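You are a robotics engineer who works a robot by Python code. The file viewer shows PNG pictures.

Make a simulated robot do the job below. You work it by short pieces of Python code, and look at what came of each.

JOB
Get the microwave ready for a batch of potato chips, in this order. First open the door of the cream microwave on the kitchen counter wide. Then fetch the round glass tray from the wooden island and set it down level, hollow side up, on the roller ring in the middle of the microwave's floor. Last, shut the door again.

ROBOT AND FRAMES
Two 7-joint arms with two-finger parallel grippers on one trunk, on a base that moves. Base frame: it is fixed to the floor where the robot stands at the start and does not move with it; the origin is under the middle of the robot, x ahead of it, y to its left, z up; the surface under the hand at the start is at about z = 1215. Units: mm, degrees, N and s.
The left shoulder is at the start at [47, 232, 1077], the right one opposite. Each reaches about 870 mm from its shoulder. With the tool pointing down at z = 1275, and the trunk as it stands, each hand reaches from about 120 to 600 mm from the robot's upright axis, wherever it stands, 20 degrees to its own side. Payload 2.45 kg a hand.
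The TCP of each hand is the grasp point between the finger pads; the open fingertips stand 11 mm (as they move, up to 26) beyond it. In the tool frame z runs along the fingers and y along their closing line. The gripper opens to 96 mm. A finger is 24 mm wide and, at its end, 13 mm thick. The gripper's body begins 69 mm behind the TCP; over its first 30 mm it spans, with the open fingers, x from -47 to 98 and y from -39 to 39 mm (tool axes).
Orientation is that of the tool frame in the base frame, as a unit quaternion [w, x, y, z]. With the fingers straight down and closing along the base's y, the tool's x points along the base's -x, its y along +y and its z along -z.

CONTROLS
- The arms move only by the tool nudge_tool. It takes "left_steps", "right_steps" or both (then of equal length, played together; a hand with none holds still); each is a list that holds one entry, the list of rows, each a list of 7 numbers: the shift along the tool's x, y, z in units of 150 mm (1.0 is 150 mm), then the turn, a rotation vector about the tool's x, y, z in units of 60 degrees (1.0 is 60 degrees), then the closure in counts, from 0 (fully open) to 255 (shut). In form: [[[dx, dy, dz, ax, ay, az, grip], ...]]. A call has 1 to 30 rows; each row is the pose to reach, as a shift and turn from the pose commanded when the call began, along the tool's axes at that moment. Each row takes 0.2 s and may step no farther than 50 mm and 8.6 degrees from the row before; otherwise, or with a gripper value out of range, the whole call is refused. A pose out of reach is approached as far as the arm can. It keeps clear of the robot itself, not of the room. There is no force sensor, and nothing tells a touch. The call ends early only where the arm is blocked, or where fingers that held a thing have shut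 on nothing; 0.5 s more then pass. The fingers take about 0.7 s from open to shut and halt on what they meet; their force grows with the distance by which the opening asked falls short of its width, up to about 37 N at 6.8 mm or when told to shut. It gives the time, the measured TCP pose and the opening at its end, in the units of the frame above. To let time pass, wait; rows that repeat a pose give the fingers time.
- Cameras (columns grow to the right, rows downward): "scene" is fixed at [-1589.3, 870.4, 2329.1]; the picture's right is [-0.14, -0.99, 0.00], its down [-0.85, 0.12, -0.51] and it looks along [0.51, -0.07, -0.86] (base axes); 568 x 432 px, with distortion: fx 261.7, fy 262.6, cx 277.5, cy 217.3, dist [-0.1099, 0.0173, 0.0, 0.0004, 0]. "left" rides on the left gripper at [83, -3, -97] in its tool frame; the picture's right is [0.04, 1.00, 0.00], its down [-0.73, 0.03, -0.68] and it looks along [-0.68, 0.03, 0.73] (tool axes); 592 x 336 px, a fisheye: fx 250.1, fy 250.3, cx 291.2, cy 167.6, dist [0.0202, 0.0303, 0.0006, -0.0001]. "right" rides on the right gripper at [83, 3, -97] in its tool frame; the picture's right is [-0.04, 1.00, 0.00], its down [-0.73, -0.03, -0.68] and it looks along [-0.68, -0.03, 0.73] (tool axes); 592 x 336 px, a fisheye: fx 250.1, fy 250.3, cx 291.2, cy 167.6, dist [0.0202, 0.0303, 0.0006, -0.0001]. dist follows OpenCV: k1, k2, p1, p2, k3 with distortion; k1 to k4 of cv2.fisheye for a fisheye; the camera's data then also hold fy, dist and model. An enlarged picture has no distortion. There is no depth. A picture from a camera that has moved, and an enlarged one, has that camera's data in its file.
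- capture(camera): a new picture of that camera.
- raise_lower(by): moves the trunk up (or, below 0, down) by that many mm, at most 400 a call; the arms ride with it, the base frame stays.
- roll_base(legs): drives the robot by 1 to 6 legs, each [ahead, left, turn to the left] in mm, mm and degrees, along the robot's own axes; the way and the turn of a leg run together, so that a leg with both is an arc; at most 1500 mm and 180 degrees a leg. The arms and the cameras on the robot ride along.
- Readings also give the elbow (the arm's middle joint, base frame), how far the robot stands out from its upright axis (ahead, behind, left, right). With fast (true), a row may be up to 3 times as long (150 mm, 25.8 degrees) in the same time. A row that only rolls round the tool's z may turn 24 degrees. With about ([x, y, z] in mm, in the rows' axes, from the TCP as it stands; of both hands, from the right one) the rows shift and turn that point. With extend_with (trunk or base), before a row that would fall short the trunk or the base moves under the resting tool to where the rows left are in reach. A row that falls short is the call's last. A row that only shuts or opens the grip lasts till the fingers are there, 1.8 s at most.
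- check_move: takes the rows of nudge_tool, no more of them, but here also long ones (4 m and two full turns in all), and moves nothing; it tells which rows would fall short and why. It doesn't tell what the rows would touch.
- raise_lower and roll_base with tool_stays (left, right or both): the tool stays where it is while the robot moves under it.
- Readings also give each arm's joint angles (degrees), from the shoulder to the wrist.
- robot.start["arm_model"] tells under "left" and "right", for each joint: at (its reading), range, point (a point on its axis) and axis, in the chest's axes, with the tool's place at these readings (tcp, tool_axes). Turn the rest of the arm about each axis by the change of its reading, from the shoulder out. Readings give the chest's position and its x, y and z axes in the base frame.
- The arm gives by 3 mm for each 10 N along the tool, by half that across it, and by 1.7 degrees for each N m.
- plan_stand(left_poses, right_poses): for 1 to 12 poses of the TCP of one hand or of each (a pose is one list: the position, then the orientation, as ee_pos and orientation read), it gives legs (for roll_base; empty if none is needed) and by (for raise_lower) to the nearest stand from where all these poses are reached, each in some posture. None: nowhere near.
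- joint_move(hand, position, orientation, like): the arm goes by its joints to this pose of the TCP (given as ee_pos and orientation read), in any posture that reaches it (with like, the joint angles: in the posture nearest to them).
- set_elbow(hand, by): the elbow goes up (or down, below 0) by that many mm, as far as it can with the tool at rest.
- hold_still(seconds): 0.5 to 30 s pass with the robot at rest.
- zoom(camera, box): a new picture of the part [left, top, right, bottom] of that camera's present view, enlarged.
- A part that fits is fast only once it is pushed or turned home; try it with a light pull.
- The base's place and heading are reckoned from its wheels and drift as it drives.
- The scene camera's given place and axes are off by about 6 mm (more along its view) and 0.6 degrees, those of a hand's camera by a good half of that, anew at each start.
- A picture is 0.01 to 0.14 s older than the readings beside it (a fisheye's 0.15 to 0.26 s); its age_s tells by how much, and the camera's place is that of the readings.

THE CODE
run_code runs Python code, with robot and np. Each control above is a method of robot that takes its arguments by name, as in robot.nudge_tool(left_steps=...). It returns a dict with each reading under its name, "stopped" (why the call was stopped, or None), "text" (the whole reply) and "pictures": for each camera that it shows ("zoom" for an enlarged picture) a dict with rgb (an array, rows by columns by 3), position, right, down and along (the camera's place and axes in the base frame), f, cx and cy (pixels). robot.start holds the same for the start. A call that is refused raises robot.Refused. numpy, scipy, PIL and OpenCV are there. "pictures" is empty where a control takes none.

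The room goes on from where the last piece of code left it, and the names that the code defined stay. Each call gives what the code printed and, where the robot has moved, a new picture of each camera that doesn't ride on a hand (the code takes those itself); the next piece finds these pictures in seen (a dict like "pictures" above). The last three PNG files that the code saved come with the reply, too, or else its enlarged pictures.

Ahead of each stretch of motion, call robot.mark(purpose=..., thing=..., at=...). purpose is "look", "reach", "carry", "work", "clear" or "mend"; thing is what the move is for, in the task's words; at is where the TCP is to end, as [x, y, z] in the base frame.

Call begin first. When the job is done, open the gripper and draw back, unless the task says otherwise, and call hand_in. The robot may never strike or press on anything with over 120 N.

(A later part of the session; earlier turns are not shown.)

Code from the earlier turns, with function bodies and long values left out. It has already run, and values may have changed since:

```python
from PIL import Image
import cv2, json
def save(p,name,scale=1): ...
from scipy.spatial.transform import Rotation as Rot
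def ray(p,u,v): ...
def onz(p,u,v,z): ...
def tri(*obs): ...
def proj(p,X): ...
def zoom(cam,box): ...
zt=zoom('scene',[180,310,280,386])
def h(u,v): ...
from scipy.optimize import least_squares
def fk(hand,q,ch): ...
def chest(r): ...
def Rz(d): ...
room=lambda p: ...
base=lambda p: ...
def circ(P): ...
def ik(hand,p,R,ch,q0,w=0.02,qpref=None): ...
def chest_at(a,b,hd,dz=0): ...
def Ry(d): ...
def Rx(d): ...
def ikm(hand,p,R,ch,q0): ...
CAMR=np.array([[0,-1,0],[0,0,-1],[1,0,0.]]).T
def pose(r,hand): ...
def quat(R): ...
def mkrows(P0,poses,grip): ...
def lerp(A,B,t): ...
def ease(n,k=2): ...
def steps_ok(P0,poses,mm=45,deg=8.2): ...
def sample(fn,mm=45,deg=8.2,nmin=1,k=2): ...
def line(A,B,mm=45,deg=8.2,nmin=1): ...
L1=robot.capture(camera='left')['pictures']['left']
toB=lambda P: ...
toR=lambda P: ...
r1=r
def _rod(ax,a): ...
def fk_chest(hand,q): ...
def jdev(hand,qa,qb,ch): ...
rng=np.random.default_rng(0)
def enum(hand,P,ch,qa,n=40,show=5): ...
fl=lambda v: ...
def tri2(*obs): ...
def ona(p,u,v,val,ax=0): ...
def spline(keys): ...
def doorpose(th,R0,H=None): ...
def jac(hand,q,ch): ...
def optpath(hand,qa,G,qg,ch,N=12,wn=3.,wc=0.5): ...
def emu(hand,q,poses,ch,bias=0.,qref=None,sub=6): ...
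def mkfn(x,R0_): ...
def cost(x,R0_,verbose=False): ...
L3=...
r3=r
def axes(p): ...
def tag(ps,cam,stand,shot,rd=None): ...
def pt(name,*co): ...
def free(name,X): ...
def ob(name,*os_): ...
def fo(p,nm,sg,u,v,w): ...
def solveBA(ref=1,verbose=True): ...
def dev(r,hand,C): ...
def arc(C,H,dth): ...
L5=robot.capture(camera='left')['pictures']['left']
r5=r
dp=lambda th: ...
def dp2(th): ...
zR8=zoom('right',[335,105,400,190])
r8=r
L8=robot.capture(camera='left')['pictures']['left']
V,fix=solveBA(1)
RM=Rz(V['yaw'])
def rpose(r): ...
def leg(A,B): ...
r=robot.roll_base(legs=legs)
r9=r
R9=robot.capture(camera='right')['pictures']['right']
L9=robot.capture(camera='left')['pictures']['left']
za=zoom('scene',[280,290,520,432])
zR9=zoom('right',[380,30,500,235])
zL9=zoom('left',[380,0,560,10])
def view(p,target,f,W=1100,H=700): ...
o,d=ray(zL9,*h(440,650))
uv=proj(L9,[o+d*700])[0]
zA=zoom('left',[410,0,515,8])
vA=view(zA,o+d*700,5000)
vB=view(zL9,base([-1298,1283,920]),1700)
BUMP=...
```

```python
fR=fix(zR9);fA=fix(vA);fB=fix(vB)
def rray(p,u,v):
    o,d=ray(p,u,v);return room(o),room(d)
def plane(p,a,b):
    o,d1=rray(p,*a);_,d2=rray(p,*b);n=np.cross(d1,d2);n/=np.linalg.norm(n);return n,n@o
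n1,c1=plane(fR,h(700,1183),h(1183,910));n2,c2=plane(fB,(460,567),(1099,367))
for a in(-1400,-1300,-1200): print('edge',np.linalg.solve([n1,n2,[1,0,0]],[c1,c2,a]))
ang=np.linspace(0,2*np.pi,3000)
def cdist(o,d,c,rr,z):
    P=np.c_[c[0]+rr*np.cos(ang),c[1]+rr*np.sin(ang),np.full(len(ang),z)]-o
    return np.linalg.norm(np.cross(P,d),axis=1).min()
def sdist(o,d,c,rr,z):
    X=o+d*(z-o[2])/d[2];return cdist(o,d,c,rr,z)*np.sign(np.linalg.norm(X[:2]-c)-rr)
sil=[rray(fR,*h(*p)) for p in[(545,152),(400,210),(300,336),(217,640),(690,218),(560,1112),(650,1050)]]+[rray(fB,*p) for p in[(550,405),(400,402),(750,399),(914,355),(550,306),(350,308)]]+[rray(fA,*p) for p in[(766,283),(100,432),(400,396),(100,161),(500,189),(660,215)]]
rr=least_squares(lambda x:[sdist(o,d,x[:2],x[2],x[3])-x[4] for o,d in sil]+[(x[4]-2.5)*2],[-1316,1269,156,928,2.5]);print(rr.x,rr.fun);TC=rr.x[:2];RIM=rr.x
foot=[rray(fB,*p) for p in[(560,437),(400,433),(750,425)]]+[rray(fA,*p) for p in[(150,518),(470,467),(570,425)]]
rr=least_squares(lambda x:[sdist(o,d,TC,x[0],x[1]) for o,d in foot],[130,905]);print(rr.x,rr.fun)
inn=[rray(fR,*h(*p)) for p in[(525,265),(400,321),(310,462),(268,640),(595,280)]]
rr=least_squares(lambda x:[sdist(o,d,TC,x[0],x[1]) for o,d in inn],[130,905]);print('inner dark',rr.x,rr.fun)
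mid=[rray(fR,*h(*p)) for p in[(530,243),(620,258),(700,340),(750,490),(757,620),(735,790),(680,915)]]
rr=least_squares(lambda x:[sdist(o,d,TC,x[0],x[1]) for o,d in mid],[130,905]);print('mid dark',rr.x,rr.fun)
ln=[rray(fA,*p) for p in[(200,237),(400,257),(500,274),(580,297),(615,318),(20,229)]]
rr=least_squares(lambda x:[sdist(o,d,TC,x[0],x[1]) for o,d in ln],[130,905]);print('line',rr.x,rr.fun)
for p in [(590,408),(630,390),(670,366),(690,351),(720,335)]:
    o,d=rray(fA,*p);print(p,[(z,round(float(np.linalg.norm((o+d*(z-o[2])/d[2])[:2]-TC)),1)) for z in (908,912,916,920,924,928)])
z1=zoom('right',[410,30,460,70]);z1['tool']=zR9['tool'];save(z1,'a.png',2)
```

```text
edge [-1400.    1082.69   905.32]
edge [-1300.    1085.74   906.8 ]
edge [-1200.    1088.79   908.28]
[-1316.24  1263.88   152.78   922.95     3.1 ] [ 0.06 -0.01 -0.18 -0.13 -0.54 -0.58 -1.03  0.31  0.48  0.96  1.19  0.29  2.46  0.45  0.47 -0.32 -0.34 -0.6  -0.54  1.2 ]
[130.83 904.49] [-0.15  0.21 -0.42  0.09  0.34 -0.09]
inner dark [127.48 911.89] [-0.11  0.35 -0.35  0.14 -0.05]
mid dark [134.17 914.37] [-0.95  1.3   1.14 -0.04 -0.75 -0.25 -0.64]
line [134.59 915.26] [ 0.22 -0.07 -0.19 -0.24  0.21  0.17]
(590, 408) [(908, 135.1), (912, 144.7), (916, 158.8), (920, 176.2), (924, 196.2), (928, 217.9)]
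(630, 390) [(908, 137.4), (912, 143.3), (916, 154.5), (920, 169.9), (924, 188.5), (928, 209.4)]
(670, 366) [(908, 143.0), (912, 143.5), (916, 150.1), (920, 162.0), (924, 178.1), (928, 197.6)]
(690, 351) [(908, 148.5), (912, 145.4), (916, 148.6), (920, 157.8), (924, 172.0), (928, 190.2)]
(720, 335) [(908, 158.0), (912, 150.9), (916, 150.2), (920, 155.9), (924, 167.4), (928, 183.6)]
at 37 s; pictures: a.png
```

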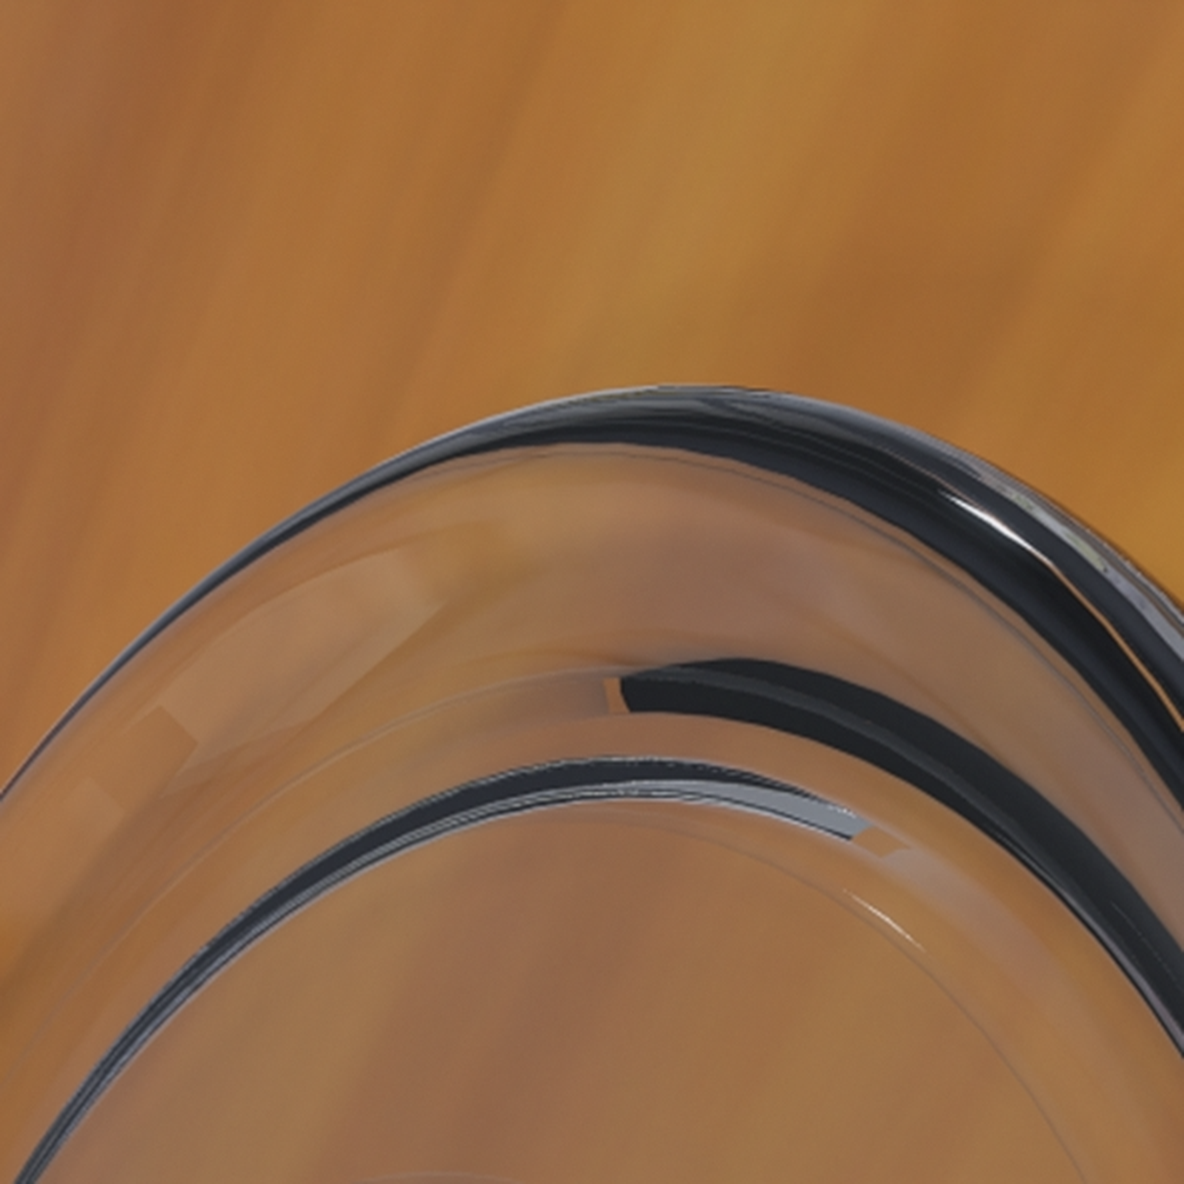

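```python
def intool(p,rd,cam,u,v,xval):
    tag([p],cam,1,'none',rd);q=fix(p);tp,tR=pose(rd,cam);o,d=ray(q,*h(u,v));o=tR.T@(o-tp);d=tR.T@d;return o+d*(xval-o[0])/d[0]
for p,rd,w,pts in((dict(L1),r1,96.3,[(294,376),(881,397)]),(dict(L3),r3,63.8,[(379,346),(803,357)]),(dict(L8),r8,53.8,[(403,336),(781,348)]),(dict(L5),r5,13.2,[(503,329),(686,336)])):
    print(w,[intool(p,rd,'left',*q,11.4) for q in pts])
PR=pose(r,'right');uv=proj(L9,[PR[0]-PR[1][:,2]*20])[0];print(uv)
zG=zoom('left',[int(uv[0]-30),max(0,int(uv[1]-30)),int(uv[0]+30),int(uv[1]+30)]);tag([zG],'left',2,'L9',r9);print(zG['f'])
def ortho(p,org,ex,ey,xr,yr,sc=8,grid=10):
    xs=np.arange(xr[0],xr[1],1/sc);ys=np.arange(yr[1],yr[0],-1/sc);X,Y=np.meshgrid(xs,ys)
    m=proj(p,np.array(org)+X.reshape(-1,1)*ex+Y.reshape(-1,1)*ey).reshape(*X.shape,2).astype(np.float32)
    im=cv2.remap(p['rgb'],m[...,0],m[...,1],cv2.INTER_CUBIC).copy()
    for x in range(int(np.ceil(xr[0]/grid))*grid,int(xr[1]),grid):
        for y in range(int(np.ceil(yr[0]/grid))*grid,int(yr[1]),grid):
            cv2.circle(im,(int((x-xr[0])*sc),int((yr[1]-y)*sc)),1,(0,255,0),-1)
        cv2.putText(im,str(x),(int((x-xr[0])*sc)-12,12),0,0.4,(255,255,0))
    for y in range(int(np.ceil(yr[0]/grid))*grid,int(yr[1]),grid): cv2.putText(im,str(y),(0,int((yr[1]-y)*sc)+4),0,0.4,(255,255,0))
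    return im
Image.fromarray(ortho(fix(zG),PR[0]-PR[1][:,0]*11,PR[1][:,2],-PR[1][:,1],(-100,40),(-85,85),6)).save('a.png')
```

```text
96.3 [array([ 11.4 , -61.93, -34.21]), array([ 11.4 ,  61.61, -34.97])]
63.8 [array([ 11.4 , -44.08, -28.35]), array([ 11.4 ,  43.94, -27.38])]
53.8 [array([ 11.4 , -40.89, -21.48]), array([ 11.4 ,  41.32, -20.92])]
13.2 [array([ 11.4 , -20.92, -22.36]), array([ 11.4 ,  17.39, -22.49])]
[397.69  32.82]
1524.0
at 37 s; pictures: a.png
```

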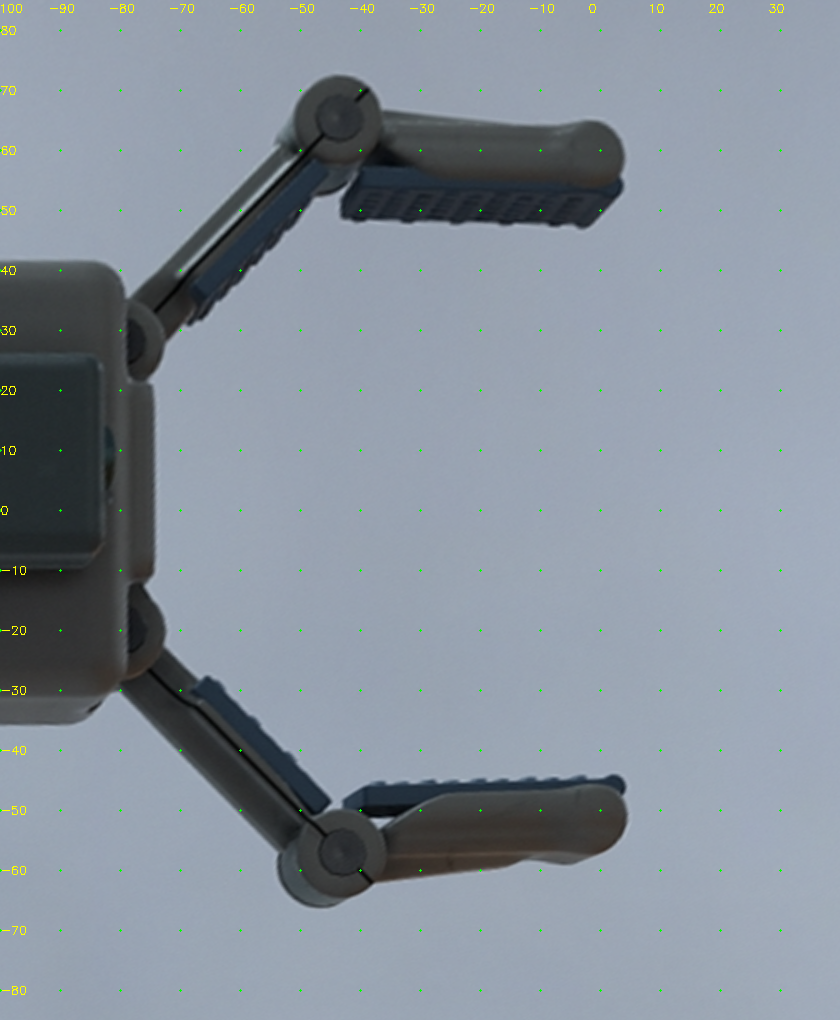

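```python
def realign(Xseen,Xtrue,o):
    a=(Xseen-o)/np.linalg.norm(Xseen-o);b=(Xtrue-o)/np.linalg.norm(Xtrue-o);Q=Rot.from_rotvec(np.cross(a,b)).as_matrix()
    def g(p):
        q=fix(p)
        for k in('right','down','along'): q[k]=Q@q[k]
        return q
    return g
Xt=PR[0]-PR[1][:,0]*11
fixL=realign(Xt-6.5*PR[1][:,2]-4*PR[1][:,1],Xt,fix(zG)['position'])
fA=fixL(vA);fB=fixL(vB)
n2,c2=plane(fB,(460,567),(1099,367))
for a in(-1400,-1300,-1200): print('edge',np.linalg.solve([n1,n2,[1,0,0]],[c1,c2,a]))
for n,oo in BUMP.items():
    X,e=tri((fR,*oo[1][1:]),(fixL(zL9),*oo[2][1:]));print(n,room(X),e)
sil=[rray(fR,*h(*p)) for p in[(545,152),(400,210),(300,336),(217,640),(690,218),(560,1112),(650,1050)]]+[rray(fB,*p) for p in[(550,405),(400,402),(750,399),(914,355),(550,306)]]+[rray(fA,*p) for p in[(766,283),(100,432),(400,396),(100,161),(500,189),(660,215)]]
rr=least_squares(lambda x:[sdist(o,d,x[:2],x[2],x[3])-x[4] for o,d in sil]+[(x[4]-2.5)*2],[-1316,1269,156,928,2.5]);print(rr.x,rr.fun);TC=rr.x[:2];RIM=rr.x
foot=[rray(fB,*p) for p in[(560,437),(400,433),(750,425)]]+[rray(fA,*p) for p in[(150,518),(470,467),(570,425)]]
rr=least_squares(lambda x:[sdist(o,d,TC,x[0],x[1]) for o,d in foot],[130,905]);print('foot',rr.x,rr.fun)
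print('roller dia',93/2/zR8['f']*((base([520,127,965])-fix(zR8)['position'])@fix(zR8)['along']),ona(fix(zR8),*h(635,1000),127,1),ona(fix(zR8),*h(729,1000),127,1))
def tipz(w): return -73.5+np.sqrt(52.3**2-(w/2+13.3-24)**2)+47.2
def from_tip(tip,yaw,pit,w):
    R=Rz(yaw)@Ry(pit)@CAMR;return toB((np.array(tip,float)-R[:,2]*tipz(w)-R[:,1]*w/2,R))
print(tipz(96),tipz(20),tipz(5))
P1=from_tip([TC[0],TC[1]-190,925],91,25,24);P2=from_tip([TC[0],TC[1]-150,913],91,25,24);P3=from_tip([TC[0],TC[1]-210,913],91,25,6);P4=from_tip([TC[0],TC[1]-185,895],91,15,30);P5=from_tip([TC[0],TC[1]-200,1010],91,13,16)
ps=[lerp(PR,P1,t) for t in np.linspace(0,1,11)[1:]]+[P2,P3,P4,P5]
print(robot.check_move(right_steps=mkrows(PR,ps,0))['text'])
for q,e in emu('right',r['right_joint angles'],ps,chest(r))[4:]: print(q.round(),round(e),room(fk('right',q,chest(r))[2][3]).round())
```

```text
edge [-1400.    1083.5    903.41]
edge [-1300.    1086.62   904.72]
edge [-1200.    1089.74   906.04]
s1 [-1295.68  1267.02   909.28] [0.1, 0.1]
s2 [-1316.38  1248.55   909.43] [1.4, 1.4]
s3 [-1322.66  1274.8    908.85] [0.5, 0.5]
b1 [-1238.53  1282.63   908.71] [0.7, 0.7]
b2 [-1333.16  1190.36   909.27] [0.7, 0.7]
b3 [-1361.81  1320.73   908.59] [0.6, 0.6]
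[-1321.93  1269.79   156.68   918.87     2.19] [ 0.15 -0.05 -0.07  0.19 -0.05  0.18 -0.17 -0.3  -0.27  0.57  0.44  0.12 -0.32 -0.01 -0.66 -0.39 -0.38 -0.21 -0.61]
foot [134.4 901.7] [-0.24 -0.15 -0.27  0.15  0.56 -0.07]
roller dia 15.046995010627741 [521.34 127.   974.04] [520.69 127.   959.12]
10.360605559646721 25.99531527775696 25.353170280245145
right hand would fall short: row 11, 13 (row 11: joint 1, 2 at its end (1 is at the shoulder); short by 10.0 mm and 0.0 degrees; another posture of the arm reaches the last pose; with extend_with the robot looks for a place from which the rows are in reach)
[-38. 138.  35. 124.  11. -55.  33.] 0 [-987.  719. 1250.]
[-40. 142.  36. 123.  14. -58.  34.] 0 [-1007.   736.  1251.]
[-42. 146.  37. 123.  17. -60.  34.] 0 [-1027.   751.  1251.]
[-48. 147.  43. 122.  21. -63.  31.] 0 [-1032.   768.  1231.]
[-55. 147.  50. 120.  24. -67.  25.] 0 [-1035.   784.  1202.]
[-63. 147.  59. 118.  25. -71.  20.] 0 [-1038.   799.  1166.]
[-65. 147.  59. 111.  25. -65.  17.] 9 [-1040.   804.  1154.]
[-66. 146.  59. 122.  22. -75.  22.] 0 [-1035.   802.  1150.]
[-66. 147.  52. 120.   8. -76.  30.] 19 [-1037.   803.  1148.]
[-55. 146.  57. 125.  20. -78.  24.] 0 [-1035.   784.  1203.]
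at 37 s; pictures: scene
```

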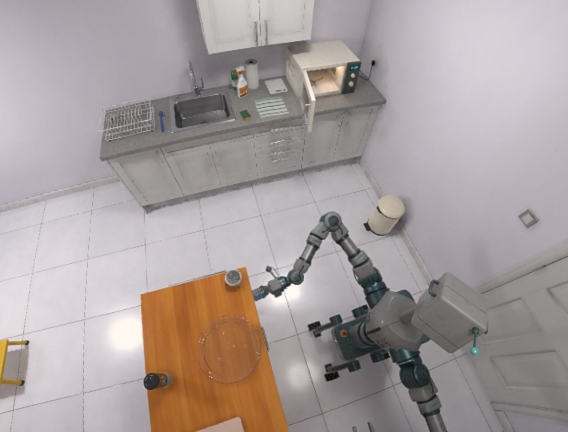

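```python
ch=chest(r)
P1=from_tip([TC[0]+3,TC[1]-192,920],91.5,25,24);P2=from_tip([TC[0],TC[1]-150,912],91.5,25,24);P3=from_tip([TC[0],TC[1]-210,912],91.5,25,6);P4=from_tip([TC[0],TC[1]-185,893],91.5,15,30);P5=from_tip([TC[0],TC[1]-200,1010],91.5,13,16)
def mkfnR(x):
    return spline([PR]+[toB((x[i:i+3],Rz(x[i+3])@Ry(x[i+4])@Rx(x[i+5])@CAMR)) for i in (0,6)]+[P1])
def costR(x,verbose=False):
    fn=mkfnR(x);ps=[fn(t) for t in np.linspace(0,1,21)]
    o=emu('right',r['right_joint angles'],ps[1:]+[P2,P3,P4],ch,0,sub=3)
    Q=np.array([a[0] for a in o]);E=np.array([a[1] for a in o]);P=np.array([room(p[0]) for p in ps])
    Ln=np.linalg.norm(np.diff(P,axis=0),axis=1).sum();An=sum(np.degrees(Rot.from_matrix(a[1].T@b[1]).magnitude()) for a,b in zip(ps,ps[1:]))
    c=Ln/10+An/3+np.maximum(E-1,0).sum()*.3+3*max(0,Q[-1,1]-80)+2*max(0,Q[:,1].min()-90)+np.maximum(0,P[:,1]-1085).max()*2+np.abs(np.diff(Q,axis=0)).max()*1.5+np.maximum(0,Q[:,3]-135).max()*3+np.maximum(0,930-P[:,2]).max()
    if verbose:
        print(Ln,An,E.max())
        for k in range(0,len(Q),2): print(Q[k].round(),P[k+1].round() if k<20 else '')
    return c
bests=[]
for mu in ([-1080,900,1080,140,10,0,-1200,950,990,125,20,0],[-1080,980,1060,130,20,-25,-1200,1000,990,120,25,-15]):
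    mu=np.array(mu,float);sg=np.array([50,50,50,15,15,20]*2,float);bc,bx=1e9,None
    for g in range(16):
        X=mu+sg*rng.standard_normal((40,12));C=np.array([costR(x) for x in X]);I=np.argsort(C)[:8]
        if C[I[0]]<bc: bc,bx=C[I[0]],X[I[0]]
        sg=.6*sg+.4*np.sqrt(((X[I]-mu)**2).mean(0));mu=X[I].mean(0)
    print(bc,bx.round());costR(bx,True);bests.append(bx)
    ps=sample(mkfnR(bx));print(len(ps),robot.check_move(right_steps=mkrows(PR,(ps+[P2,P3,P4,P5])[:30],0))['text'])
```

```text
84.07181771239689 [-1096.   977.  1067.   110.    11.     0. -1208.   993.  1009.   112.    -4.    -4.]
411.2508426460661 67.96746392905797 0.032904652128883306
[-21. 115.  26. 123.  -2. -34.  24.] [-1127.  1058.  1119.]
[  1. 108.   6. 127.   7. -24.  10.] [-1101.  1015.  1097.]
[ 19. 108. -15. 130.   9. -18.   8.] [-1093.   984.  1075.]
[ 26. 101. -23. 133.   1. -20.   7.] [-1112.   972.  1053.]
[ 24.  85. -23. 135.  -5. -26.  -4.] [-1153.   976.  1032.]
[ 29.  68. -30. 134. -10. -33. -17.] [-1201.   990.  1012.]
[ 35.  57. -37. 133. -11. -41. -24.] [-1241.  1006.   994.]
[ 42.  49. -43. 131.  -7. -54. -30.] [-1270.  1021.   978.]
[ 48.  41. -47. 128.  -1. -69. -34.] [-1292.  1037.   963.]
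[ 53.  33. -48. 122.   4. -82. -35.] [-1310.  1052.   949.]
[ 57.  27. -49. 110.   5. -80. -37.] 
[ 49.  31. -53. 118. -11. -75. -29.] 
16 every row is in reach
85.77244309574496 [-1089.  1002.  1122.   103.     3.     5. -1226.  1033.   988.   115.    -4.   -13.]
409.24353099801675 71.37107222189638 0.13998731416856539
[-20. 114.  26. 123.  -1. -35.  24.] [-1122.  1055.  1131.]
[  3. 103.   9. 128.   9. -29.  10.] [-1093.  1012.  1127.]
[ 25.  97. -15. 131.   6. -26.   6.] [-1094.   992.  1107.]
[ 24.  87. -18. 132.  -3. -25.  -2.] [-1124.   994.  1071.]
[ 30.  72. -27. 129.  -7. -25. -19.] [-1171.  1010.  1030.]
[ 36.  61. -36. 125. -12. -26. -28.] [-1220.  1030.   992.]
[ 40.  53. -43. 123. -11. -34. -33.] [-1257.  1045.   966.]
[ 45.  47. -47. 123.  -7. -48. -36.] [-1283.  1053.   951.]
[ 49.  39. -49. 123.  -2. -64. -37.] [-1301.  1057.   944.]
[ 53.  32. -49. 121.   3. -80. -37.] [-1313.  1059.   942.]
[ 57.  27. -48. 110.   5. -80. -37.] 
[ 49.  30. -52. 118. -11. -75. -30.] 
17 every row is in reach
at 37 s; pictures: scene
```

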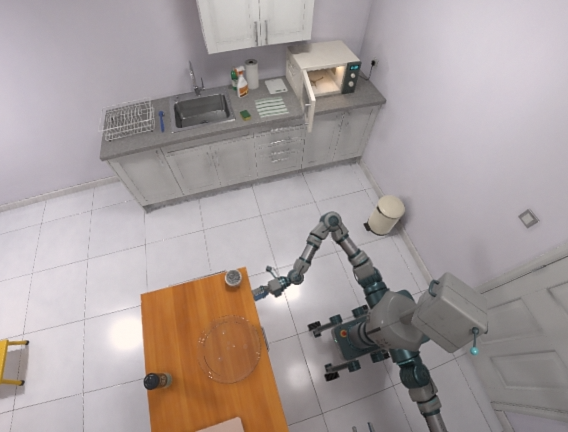

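```python
ps=sample(mkfnR(bests[0]));n=len(ps)
robot.mark(purpose='reach',thing='round glass tray',at=fl(P2[0]))
r=robot.nudge_tool(right_steps=mkrows(PR,ps,[0]*4+[186]*(n-4)));CR=ps[-1];r10=r
print(r['text']);print(dev(r,'right',CR))
R10=robot.capture(camera='right')['pictures']['right'];save(R10,'r.png',2)
def sideview(name='a.png',xr=(-260,-90),yr=(880,990),a0=None,sc=7):
    zA_=zoom('left',[385,0,505,8]);tag([zA_],'left',2,'L9',r)
    a0=TC[0] if a0 is None else a0
    im=ortho(fixL(zA_),base([a0,TC[1],0]),base([0,1,0]),np.array([0,0,1.]),xr,yr,sc);Image.fromarray(im).save(name);return zA_
zA10=sideview()
zR10=zoom('right',[235,50,365,190]);save(zR10,'b.png',2)
```

```text
time: 41.0
left_ee_pos: [-1867.4, 557.6, 1087.6]
left_orientation: [0.708, -0.022, 0.706, 0.022]
left_grip_width: 53.8
left_joint angles: [116.8, 94.6, -106.1, 105.1, -0.9, 84.9, 93.4]
left_elbow: [-2048.3, 225.3, 1071.1]
right_ee_pos: [-1442.5, 879.6, 942.3]
right_orientation: [-0.536, 0.841, 0.063, -0.043]
right_grip_width: 26.0
right_joint angles: [58.4, 31.9, -53.0, 120.5, 6.4, -86.8, -30.8]
right_elbow: [-1127.5, 622.4, 903.1]
right joints allow a turn about the tool's z of: [170.0, -210.0]
trunk travel left (down, up): [-247.0, 319.0]
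robot x, y, heading: [-1469.4, 264.2, 99.4]
stands out: [635.0, 311.0, 637.0, 468.0]
chest position: [-1477.8, 295.9, 1080.1]
chest axes: [[-0.1578, 0.9787, -0.1313], [-0.9872, -0.1595, -0.0021], [-0.023, 0.1293, 0.9913]]
(array([ 0.81,  0.35, -1.79]), array([0.04, 0.01, 0.31]), 26.0, None)
at 41 s; pictures: scene, r.png, a.png, b.png
```

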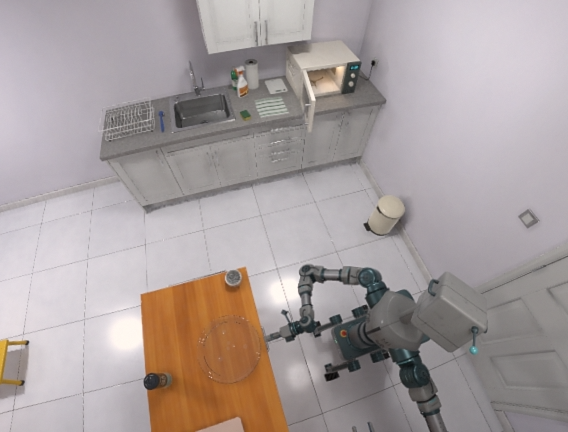

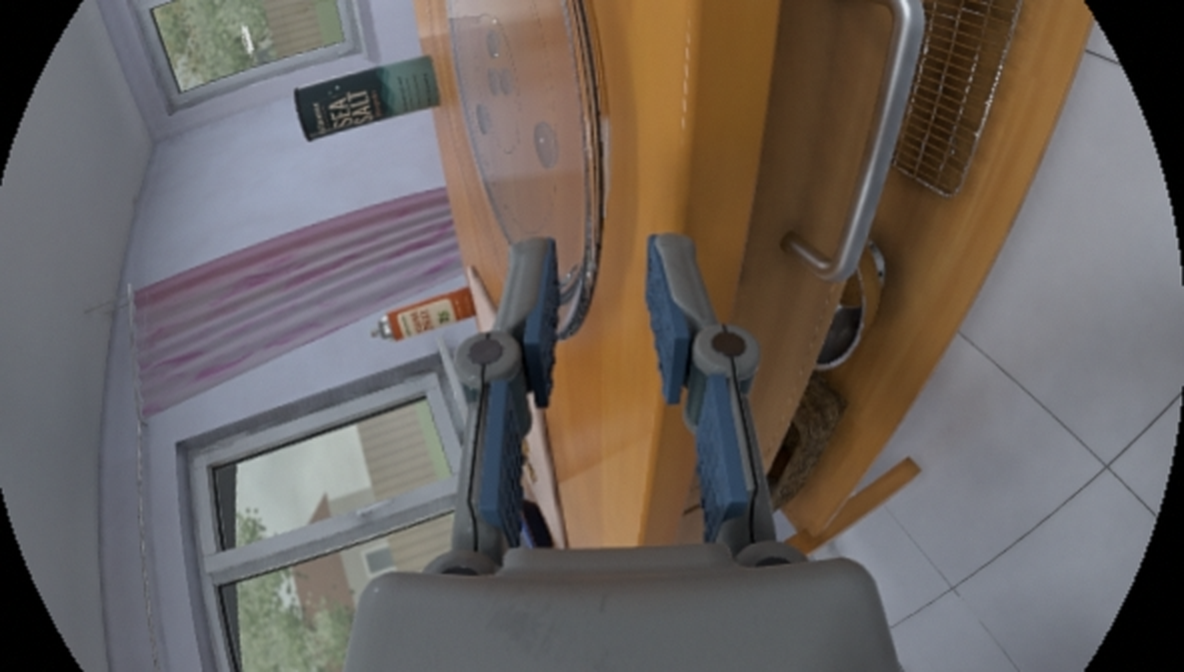

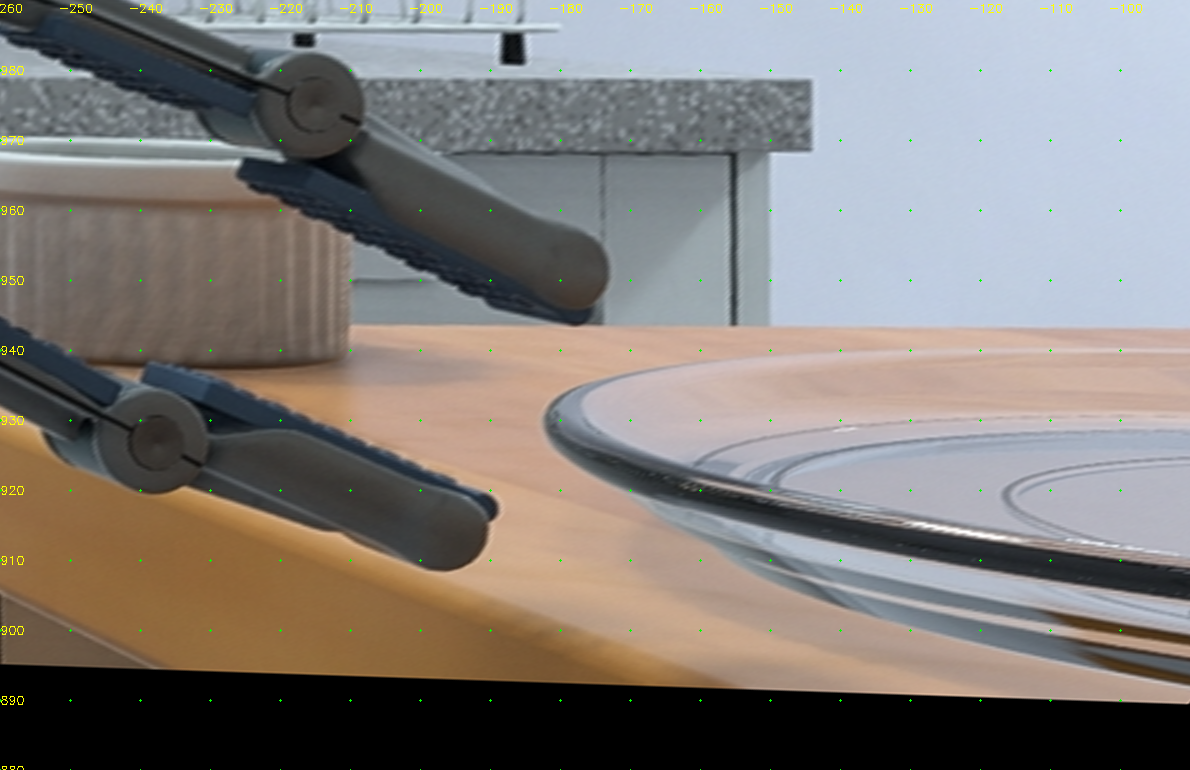

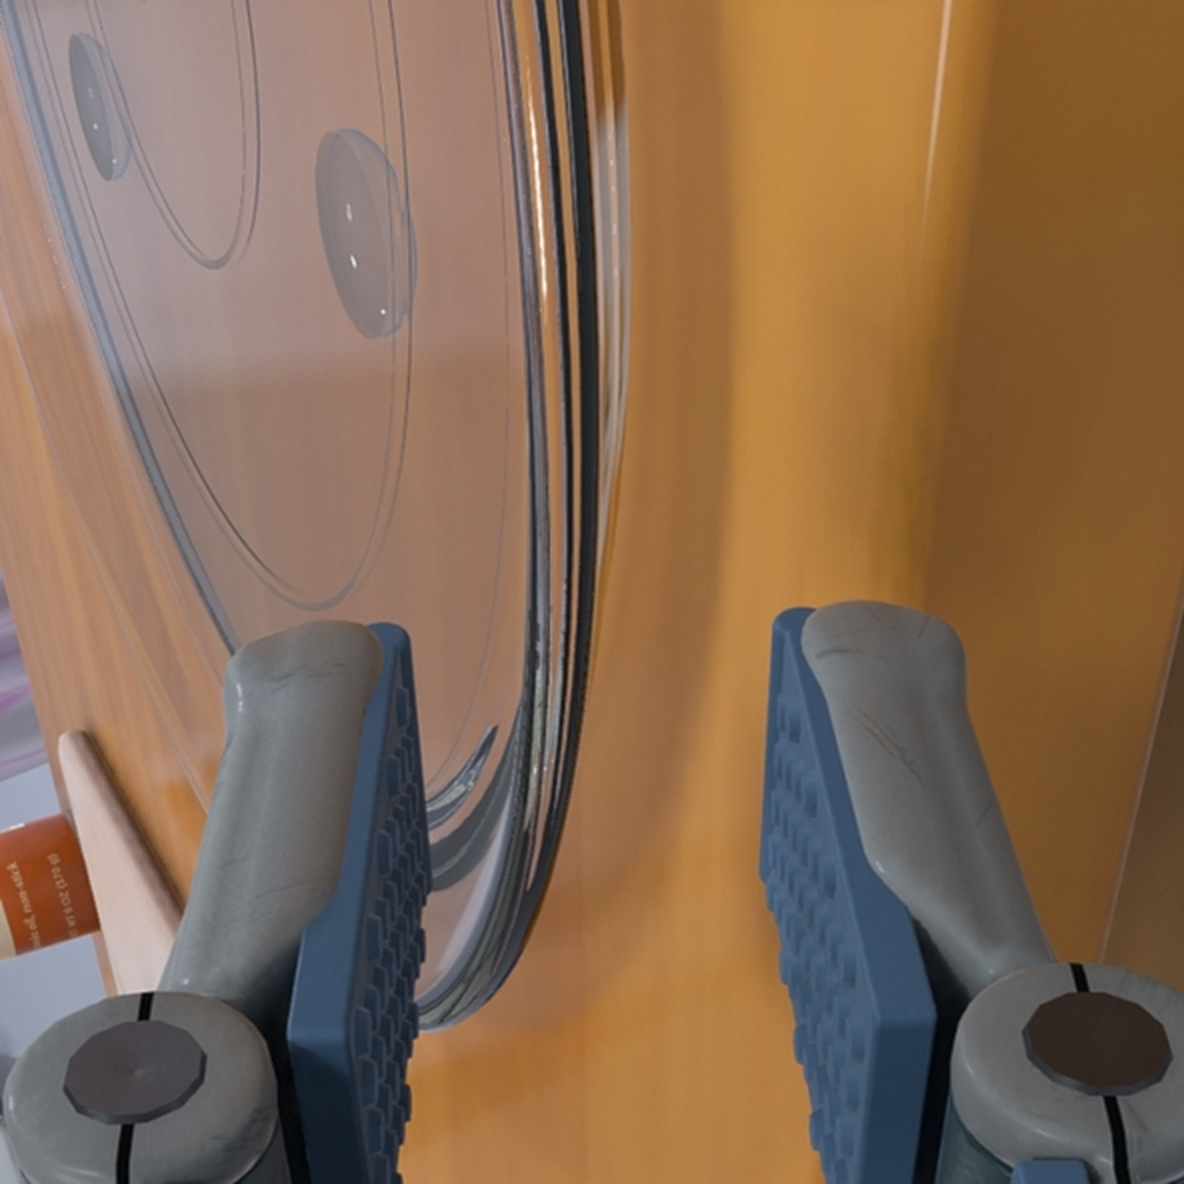

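```python
tag([R10,zR10],'right',2,'R10',r10)
def overlay(p,curves,name,sc=2):
    im=cv2.resize(p['rgb'],None,fx=sc,fy=sc,interpolation=cv2.INTER_CUBIC)
    for P,col in curves:
        P=np.array(P)@RM.T;ok=(P-p['position'])@p['along']>5
        for u,v in proj(p,P[ok]):
            if abs(u)<5000 and abs(v)<5000: cv2.circle(im,(int(round(u*sc+(sc-1)/2)),int(round(v*sc+(sc-1)/2))),1,col,-1)
    Image.fromarray(im).save(name)
def ring(c,rr,z,n=180):
    a=np.linspace(0,2*np.pi,n,endpoint=False);return np.c_[c[0]+rr*np.cos(a),c[1]+rr*np.sin(a),np.full(n,z)]
edge=np.array([[a,1086.6+(a+1300)*.031,902] for a in np.arange(-1600,-1100,4)])
overlay(fix(zR10),[(ring(TC,158.9,918.9),(0,255,0)),(ring(TC,134.4,901.7),(255,0,255)),(edge,(0,0,255))],'b.png')
print(room(tri((fix(zR10),*h(366,232)),(fR,*h(498,868)))[0]),room(tri((fix(zR10),*h(99,106)),(fR,*h(334,651)))[0]))
rs=[rray(fA,*p) for p in [(150,518),(300,498),(470,467),(530,445),(570,425),(590,408),(630,390),(670,366),(690,351),(720,335),(745,318),(760,300),(766,283)]]
for z in range(900,922,2): print(z,round(min(np.linalg.norm((o+d*(z-o[2])/d[2])[:2]-TC) for o,d in rs),1))
zs=zoom('scene',[190,305,300,390]);save(zs,'a.png',2)
```

```text
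[-1321.26  1183.6    913.34] [-1345.14  1306.6    914.29]
900 126.7
902 134.3
904 136.8
906 140.5
908 144.7
910 147.7
912 150.3
914 153.7
916 157.0
918 158.5
920 159.1
at 41 s; pictures: b.png, a.png
```

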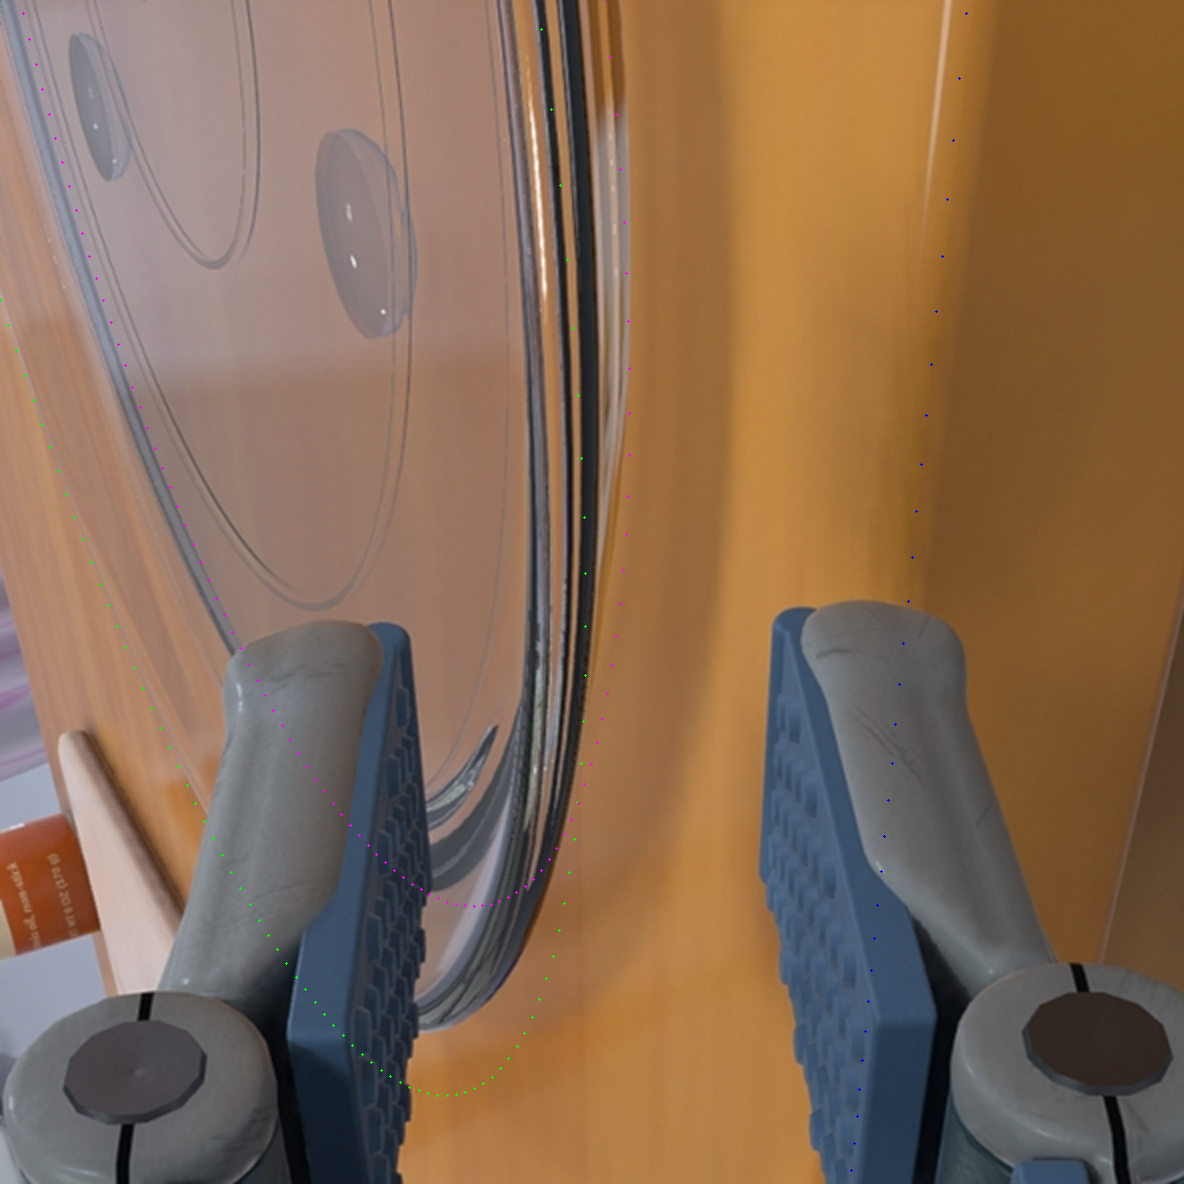

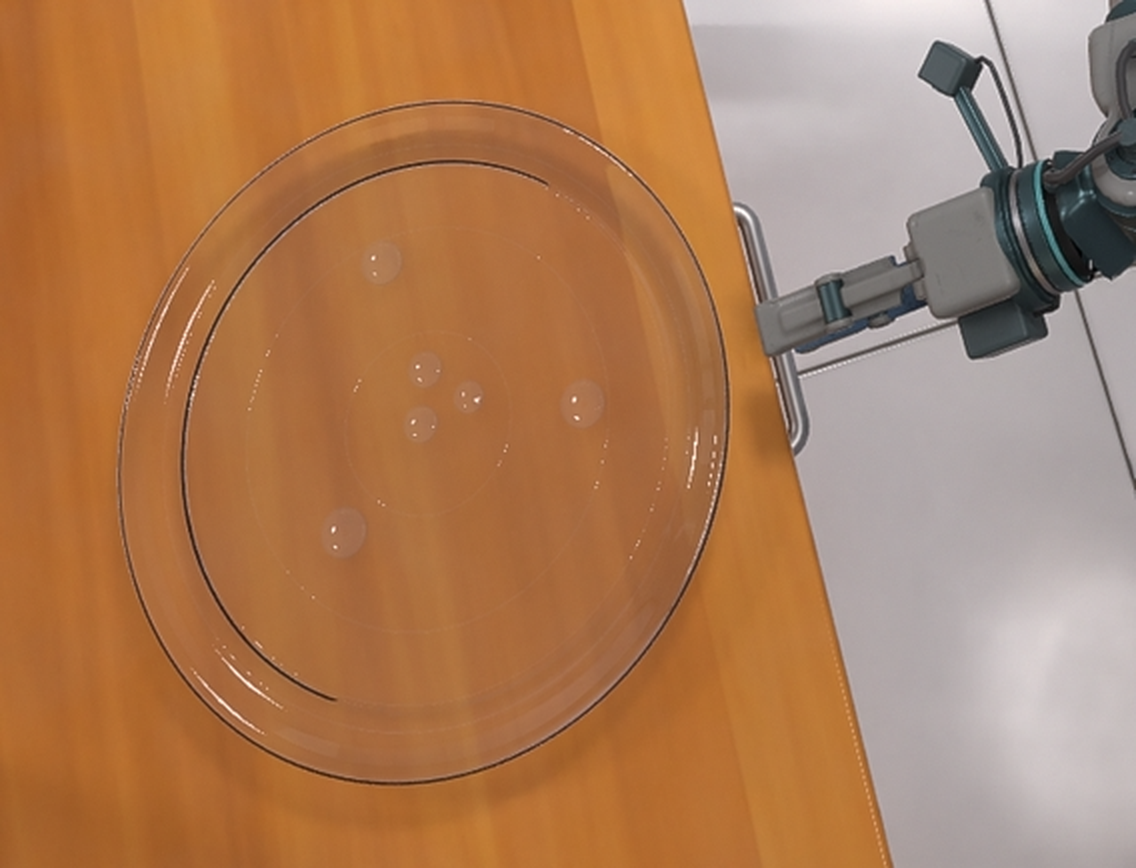

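```python
tag([zs],'scene',0,None);fs=fix(zs)
for zr_ in (919,925):
    c,rad,e=circ([room(onz(fs,*h(*p),zr_)) for p in [(460,101),(728,395),(398,784),(119,485),(272,165),(632,175),(632,668),(182,680)]]);print(c,rad,e)
    print(' tip',room(onz(fs,*h(762,330),952))[:2]-c,'knuckle',room(onz(fs,*h(831,299),980))[:2]-c, 'cam',room(onz(fs,*h(949,68),990))[:2]-c)
PRm=toR(pose(r,'right'));print('model tip',PRm[0]+PRm[1]@[0,-20,26]-np.r_[TC,0],'knuckle',PRm[0]+PRm[1]@[0,-30,-21]-np.r_[TC,0])
fR10=fix(zR10)
sil10=[rray(fR10,*h(*p)) for p in[(425,1031),(500,985),(545,890),(575,770),(592,640),(100,590),(30,400),(205,810)]]
sil9=[rray(fR,*h(*p)) for p in[(545,152),(400,210),(300,336),(217,640),(690,218),(560,1112),(650,1050)]]
for R_ in (155,159):
  for S_ in(sil9,sil10):
    rr=least_squares(lambda x:[sdist(o,d,x[:2],R_-2.3,x[2])-2.3 for o,d in S_],[-1316,1269,920]);print(R_,rr.x,rr.fun)
zW=zoom('right',[180,0,380,40]);tag([zW],'right',2,'R10',r10);save(zW,'b.png',2)
```

```text
[-1297.56  1284.24] 159.10818368812662 [ 0.61  0.24 -0.29 -0.45  0.06 -0.8   0.21  0.42]
 tip [ -11.77 -181.79] knuckle [ -10.87 -220.16] cam [  78.61 -311.18]
[-1298.24  1283.33] 158.4306526341715 [ 0.61  0.24 -0.29 -0.45  0.06 -0.79  0.21  0.42]
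 tip [ -11.09 -180.88] knuckle [ -10.19 -219.25] cam [  79.3  -310.27]
model tip [   3.61 -180.22  949.46] knuckle [   4.67 -218.6   978.36]
155 [-1315.12  1263.19   924.1 ] [ 0.17 -0.07 -0.14  0.07 -0.05  0.15 -0.21]
155 [-1305.6   1262.27   920.95] [ 0.16 -0.17 -0.25  0.04  0.27  0.23 -0.26 -0.02]
159 [-1322.15  1269.96   918.76] [ 0.17 -0.08 -0.14  0.09 -0.04  0.14 -0.2 ]
159 [-1306.93  1269.07   919.51] [ 0.18 -0.16 -0.26  0.03  0.25  0.23 -0.29 -0.02]
at 41 s; pictures: b.png
```

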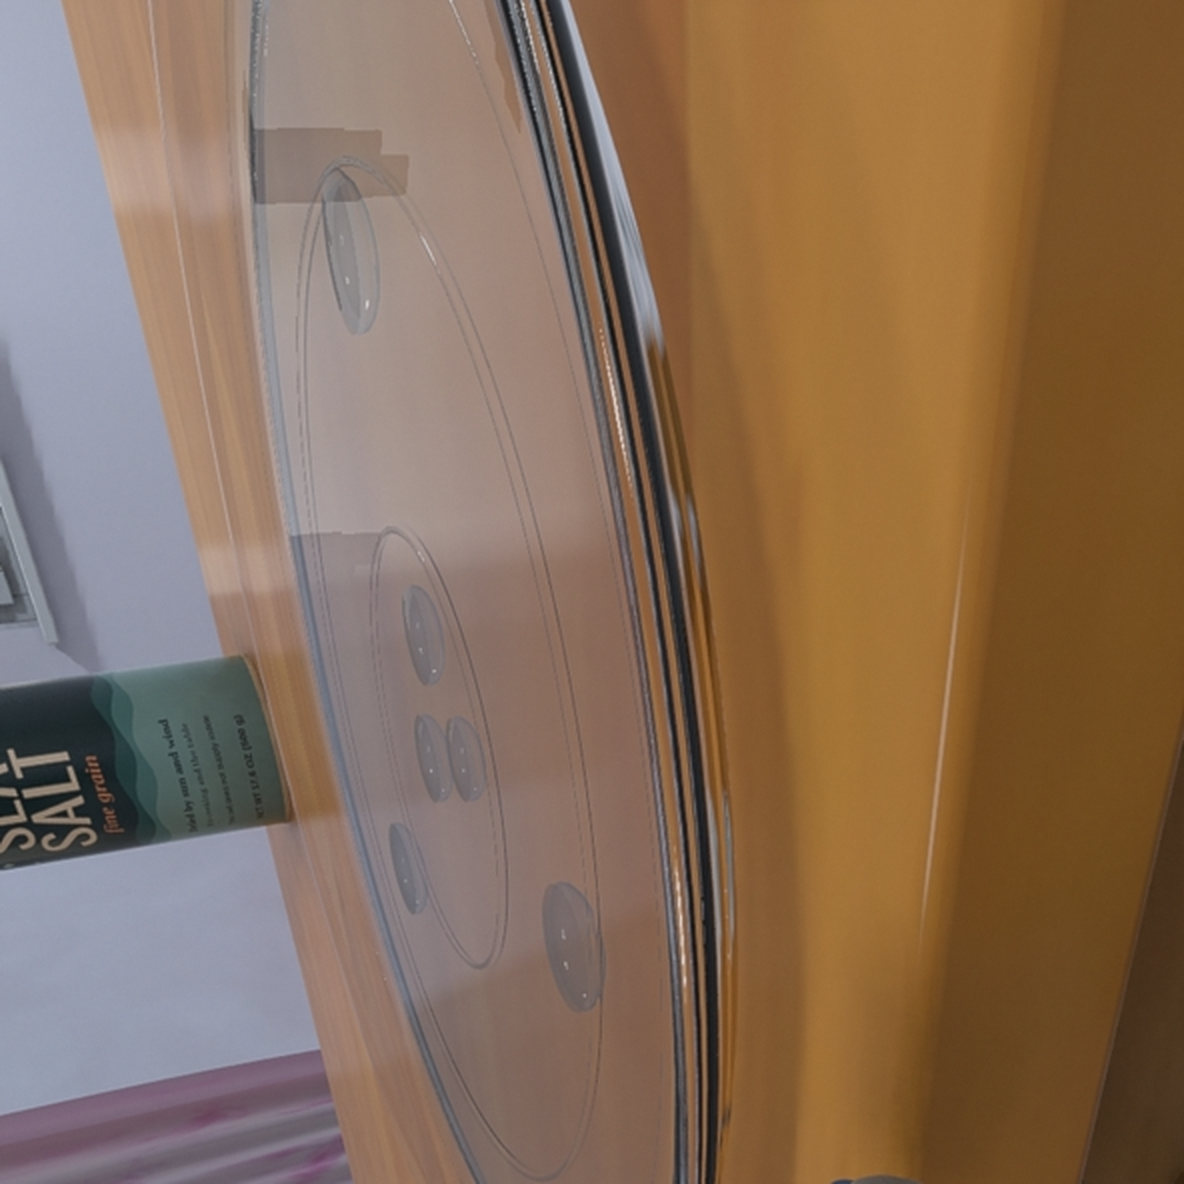

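```python
TC=np.array([-1307,1270.]);YW=91.5
ud=Rz(YW)@[1,0,0]
def tp(rad,z,pit,w,c=None):
    c=TC if c is None else c
    return from_tip(np.r_[c,z]-ud*rad,YW,pit,w)
ps=[tp(186,920,26,22),tp(175,918.5,27,17),tp(164,915.5,28,14.3),tp(156,913.5,28,14.3),tp(150.5,913,28,14.3)]
ps[0]=(ps[0][0]+base([-6,0,0]),ps[0][1]);ps[1]=(ps[1][0]+base([-1.5,0,0]),ps[1][1])
robot.mark(purpose='reach',thing='round glass tray',at=fl(ps[-1][0]))
r=robot.nudge_tool(right_steps=mkrows(CR,ps,217));CR=ps[-1]
print(dev(r,'right',CR))
zA11=sideview()
zR11=zoom('right',[235,50,365,190]);save(zR11,'b.png',2)
```

```text
(array([1.1 , 0.75, 0.  ]), array([-0.16,  0.06,  0.15]), 14.2, None)
at 43 s; pictures: scene, a.png, b.png
```

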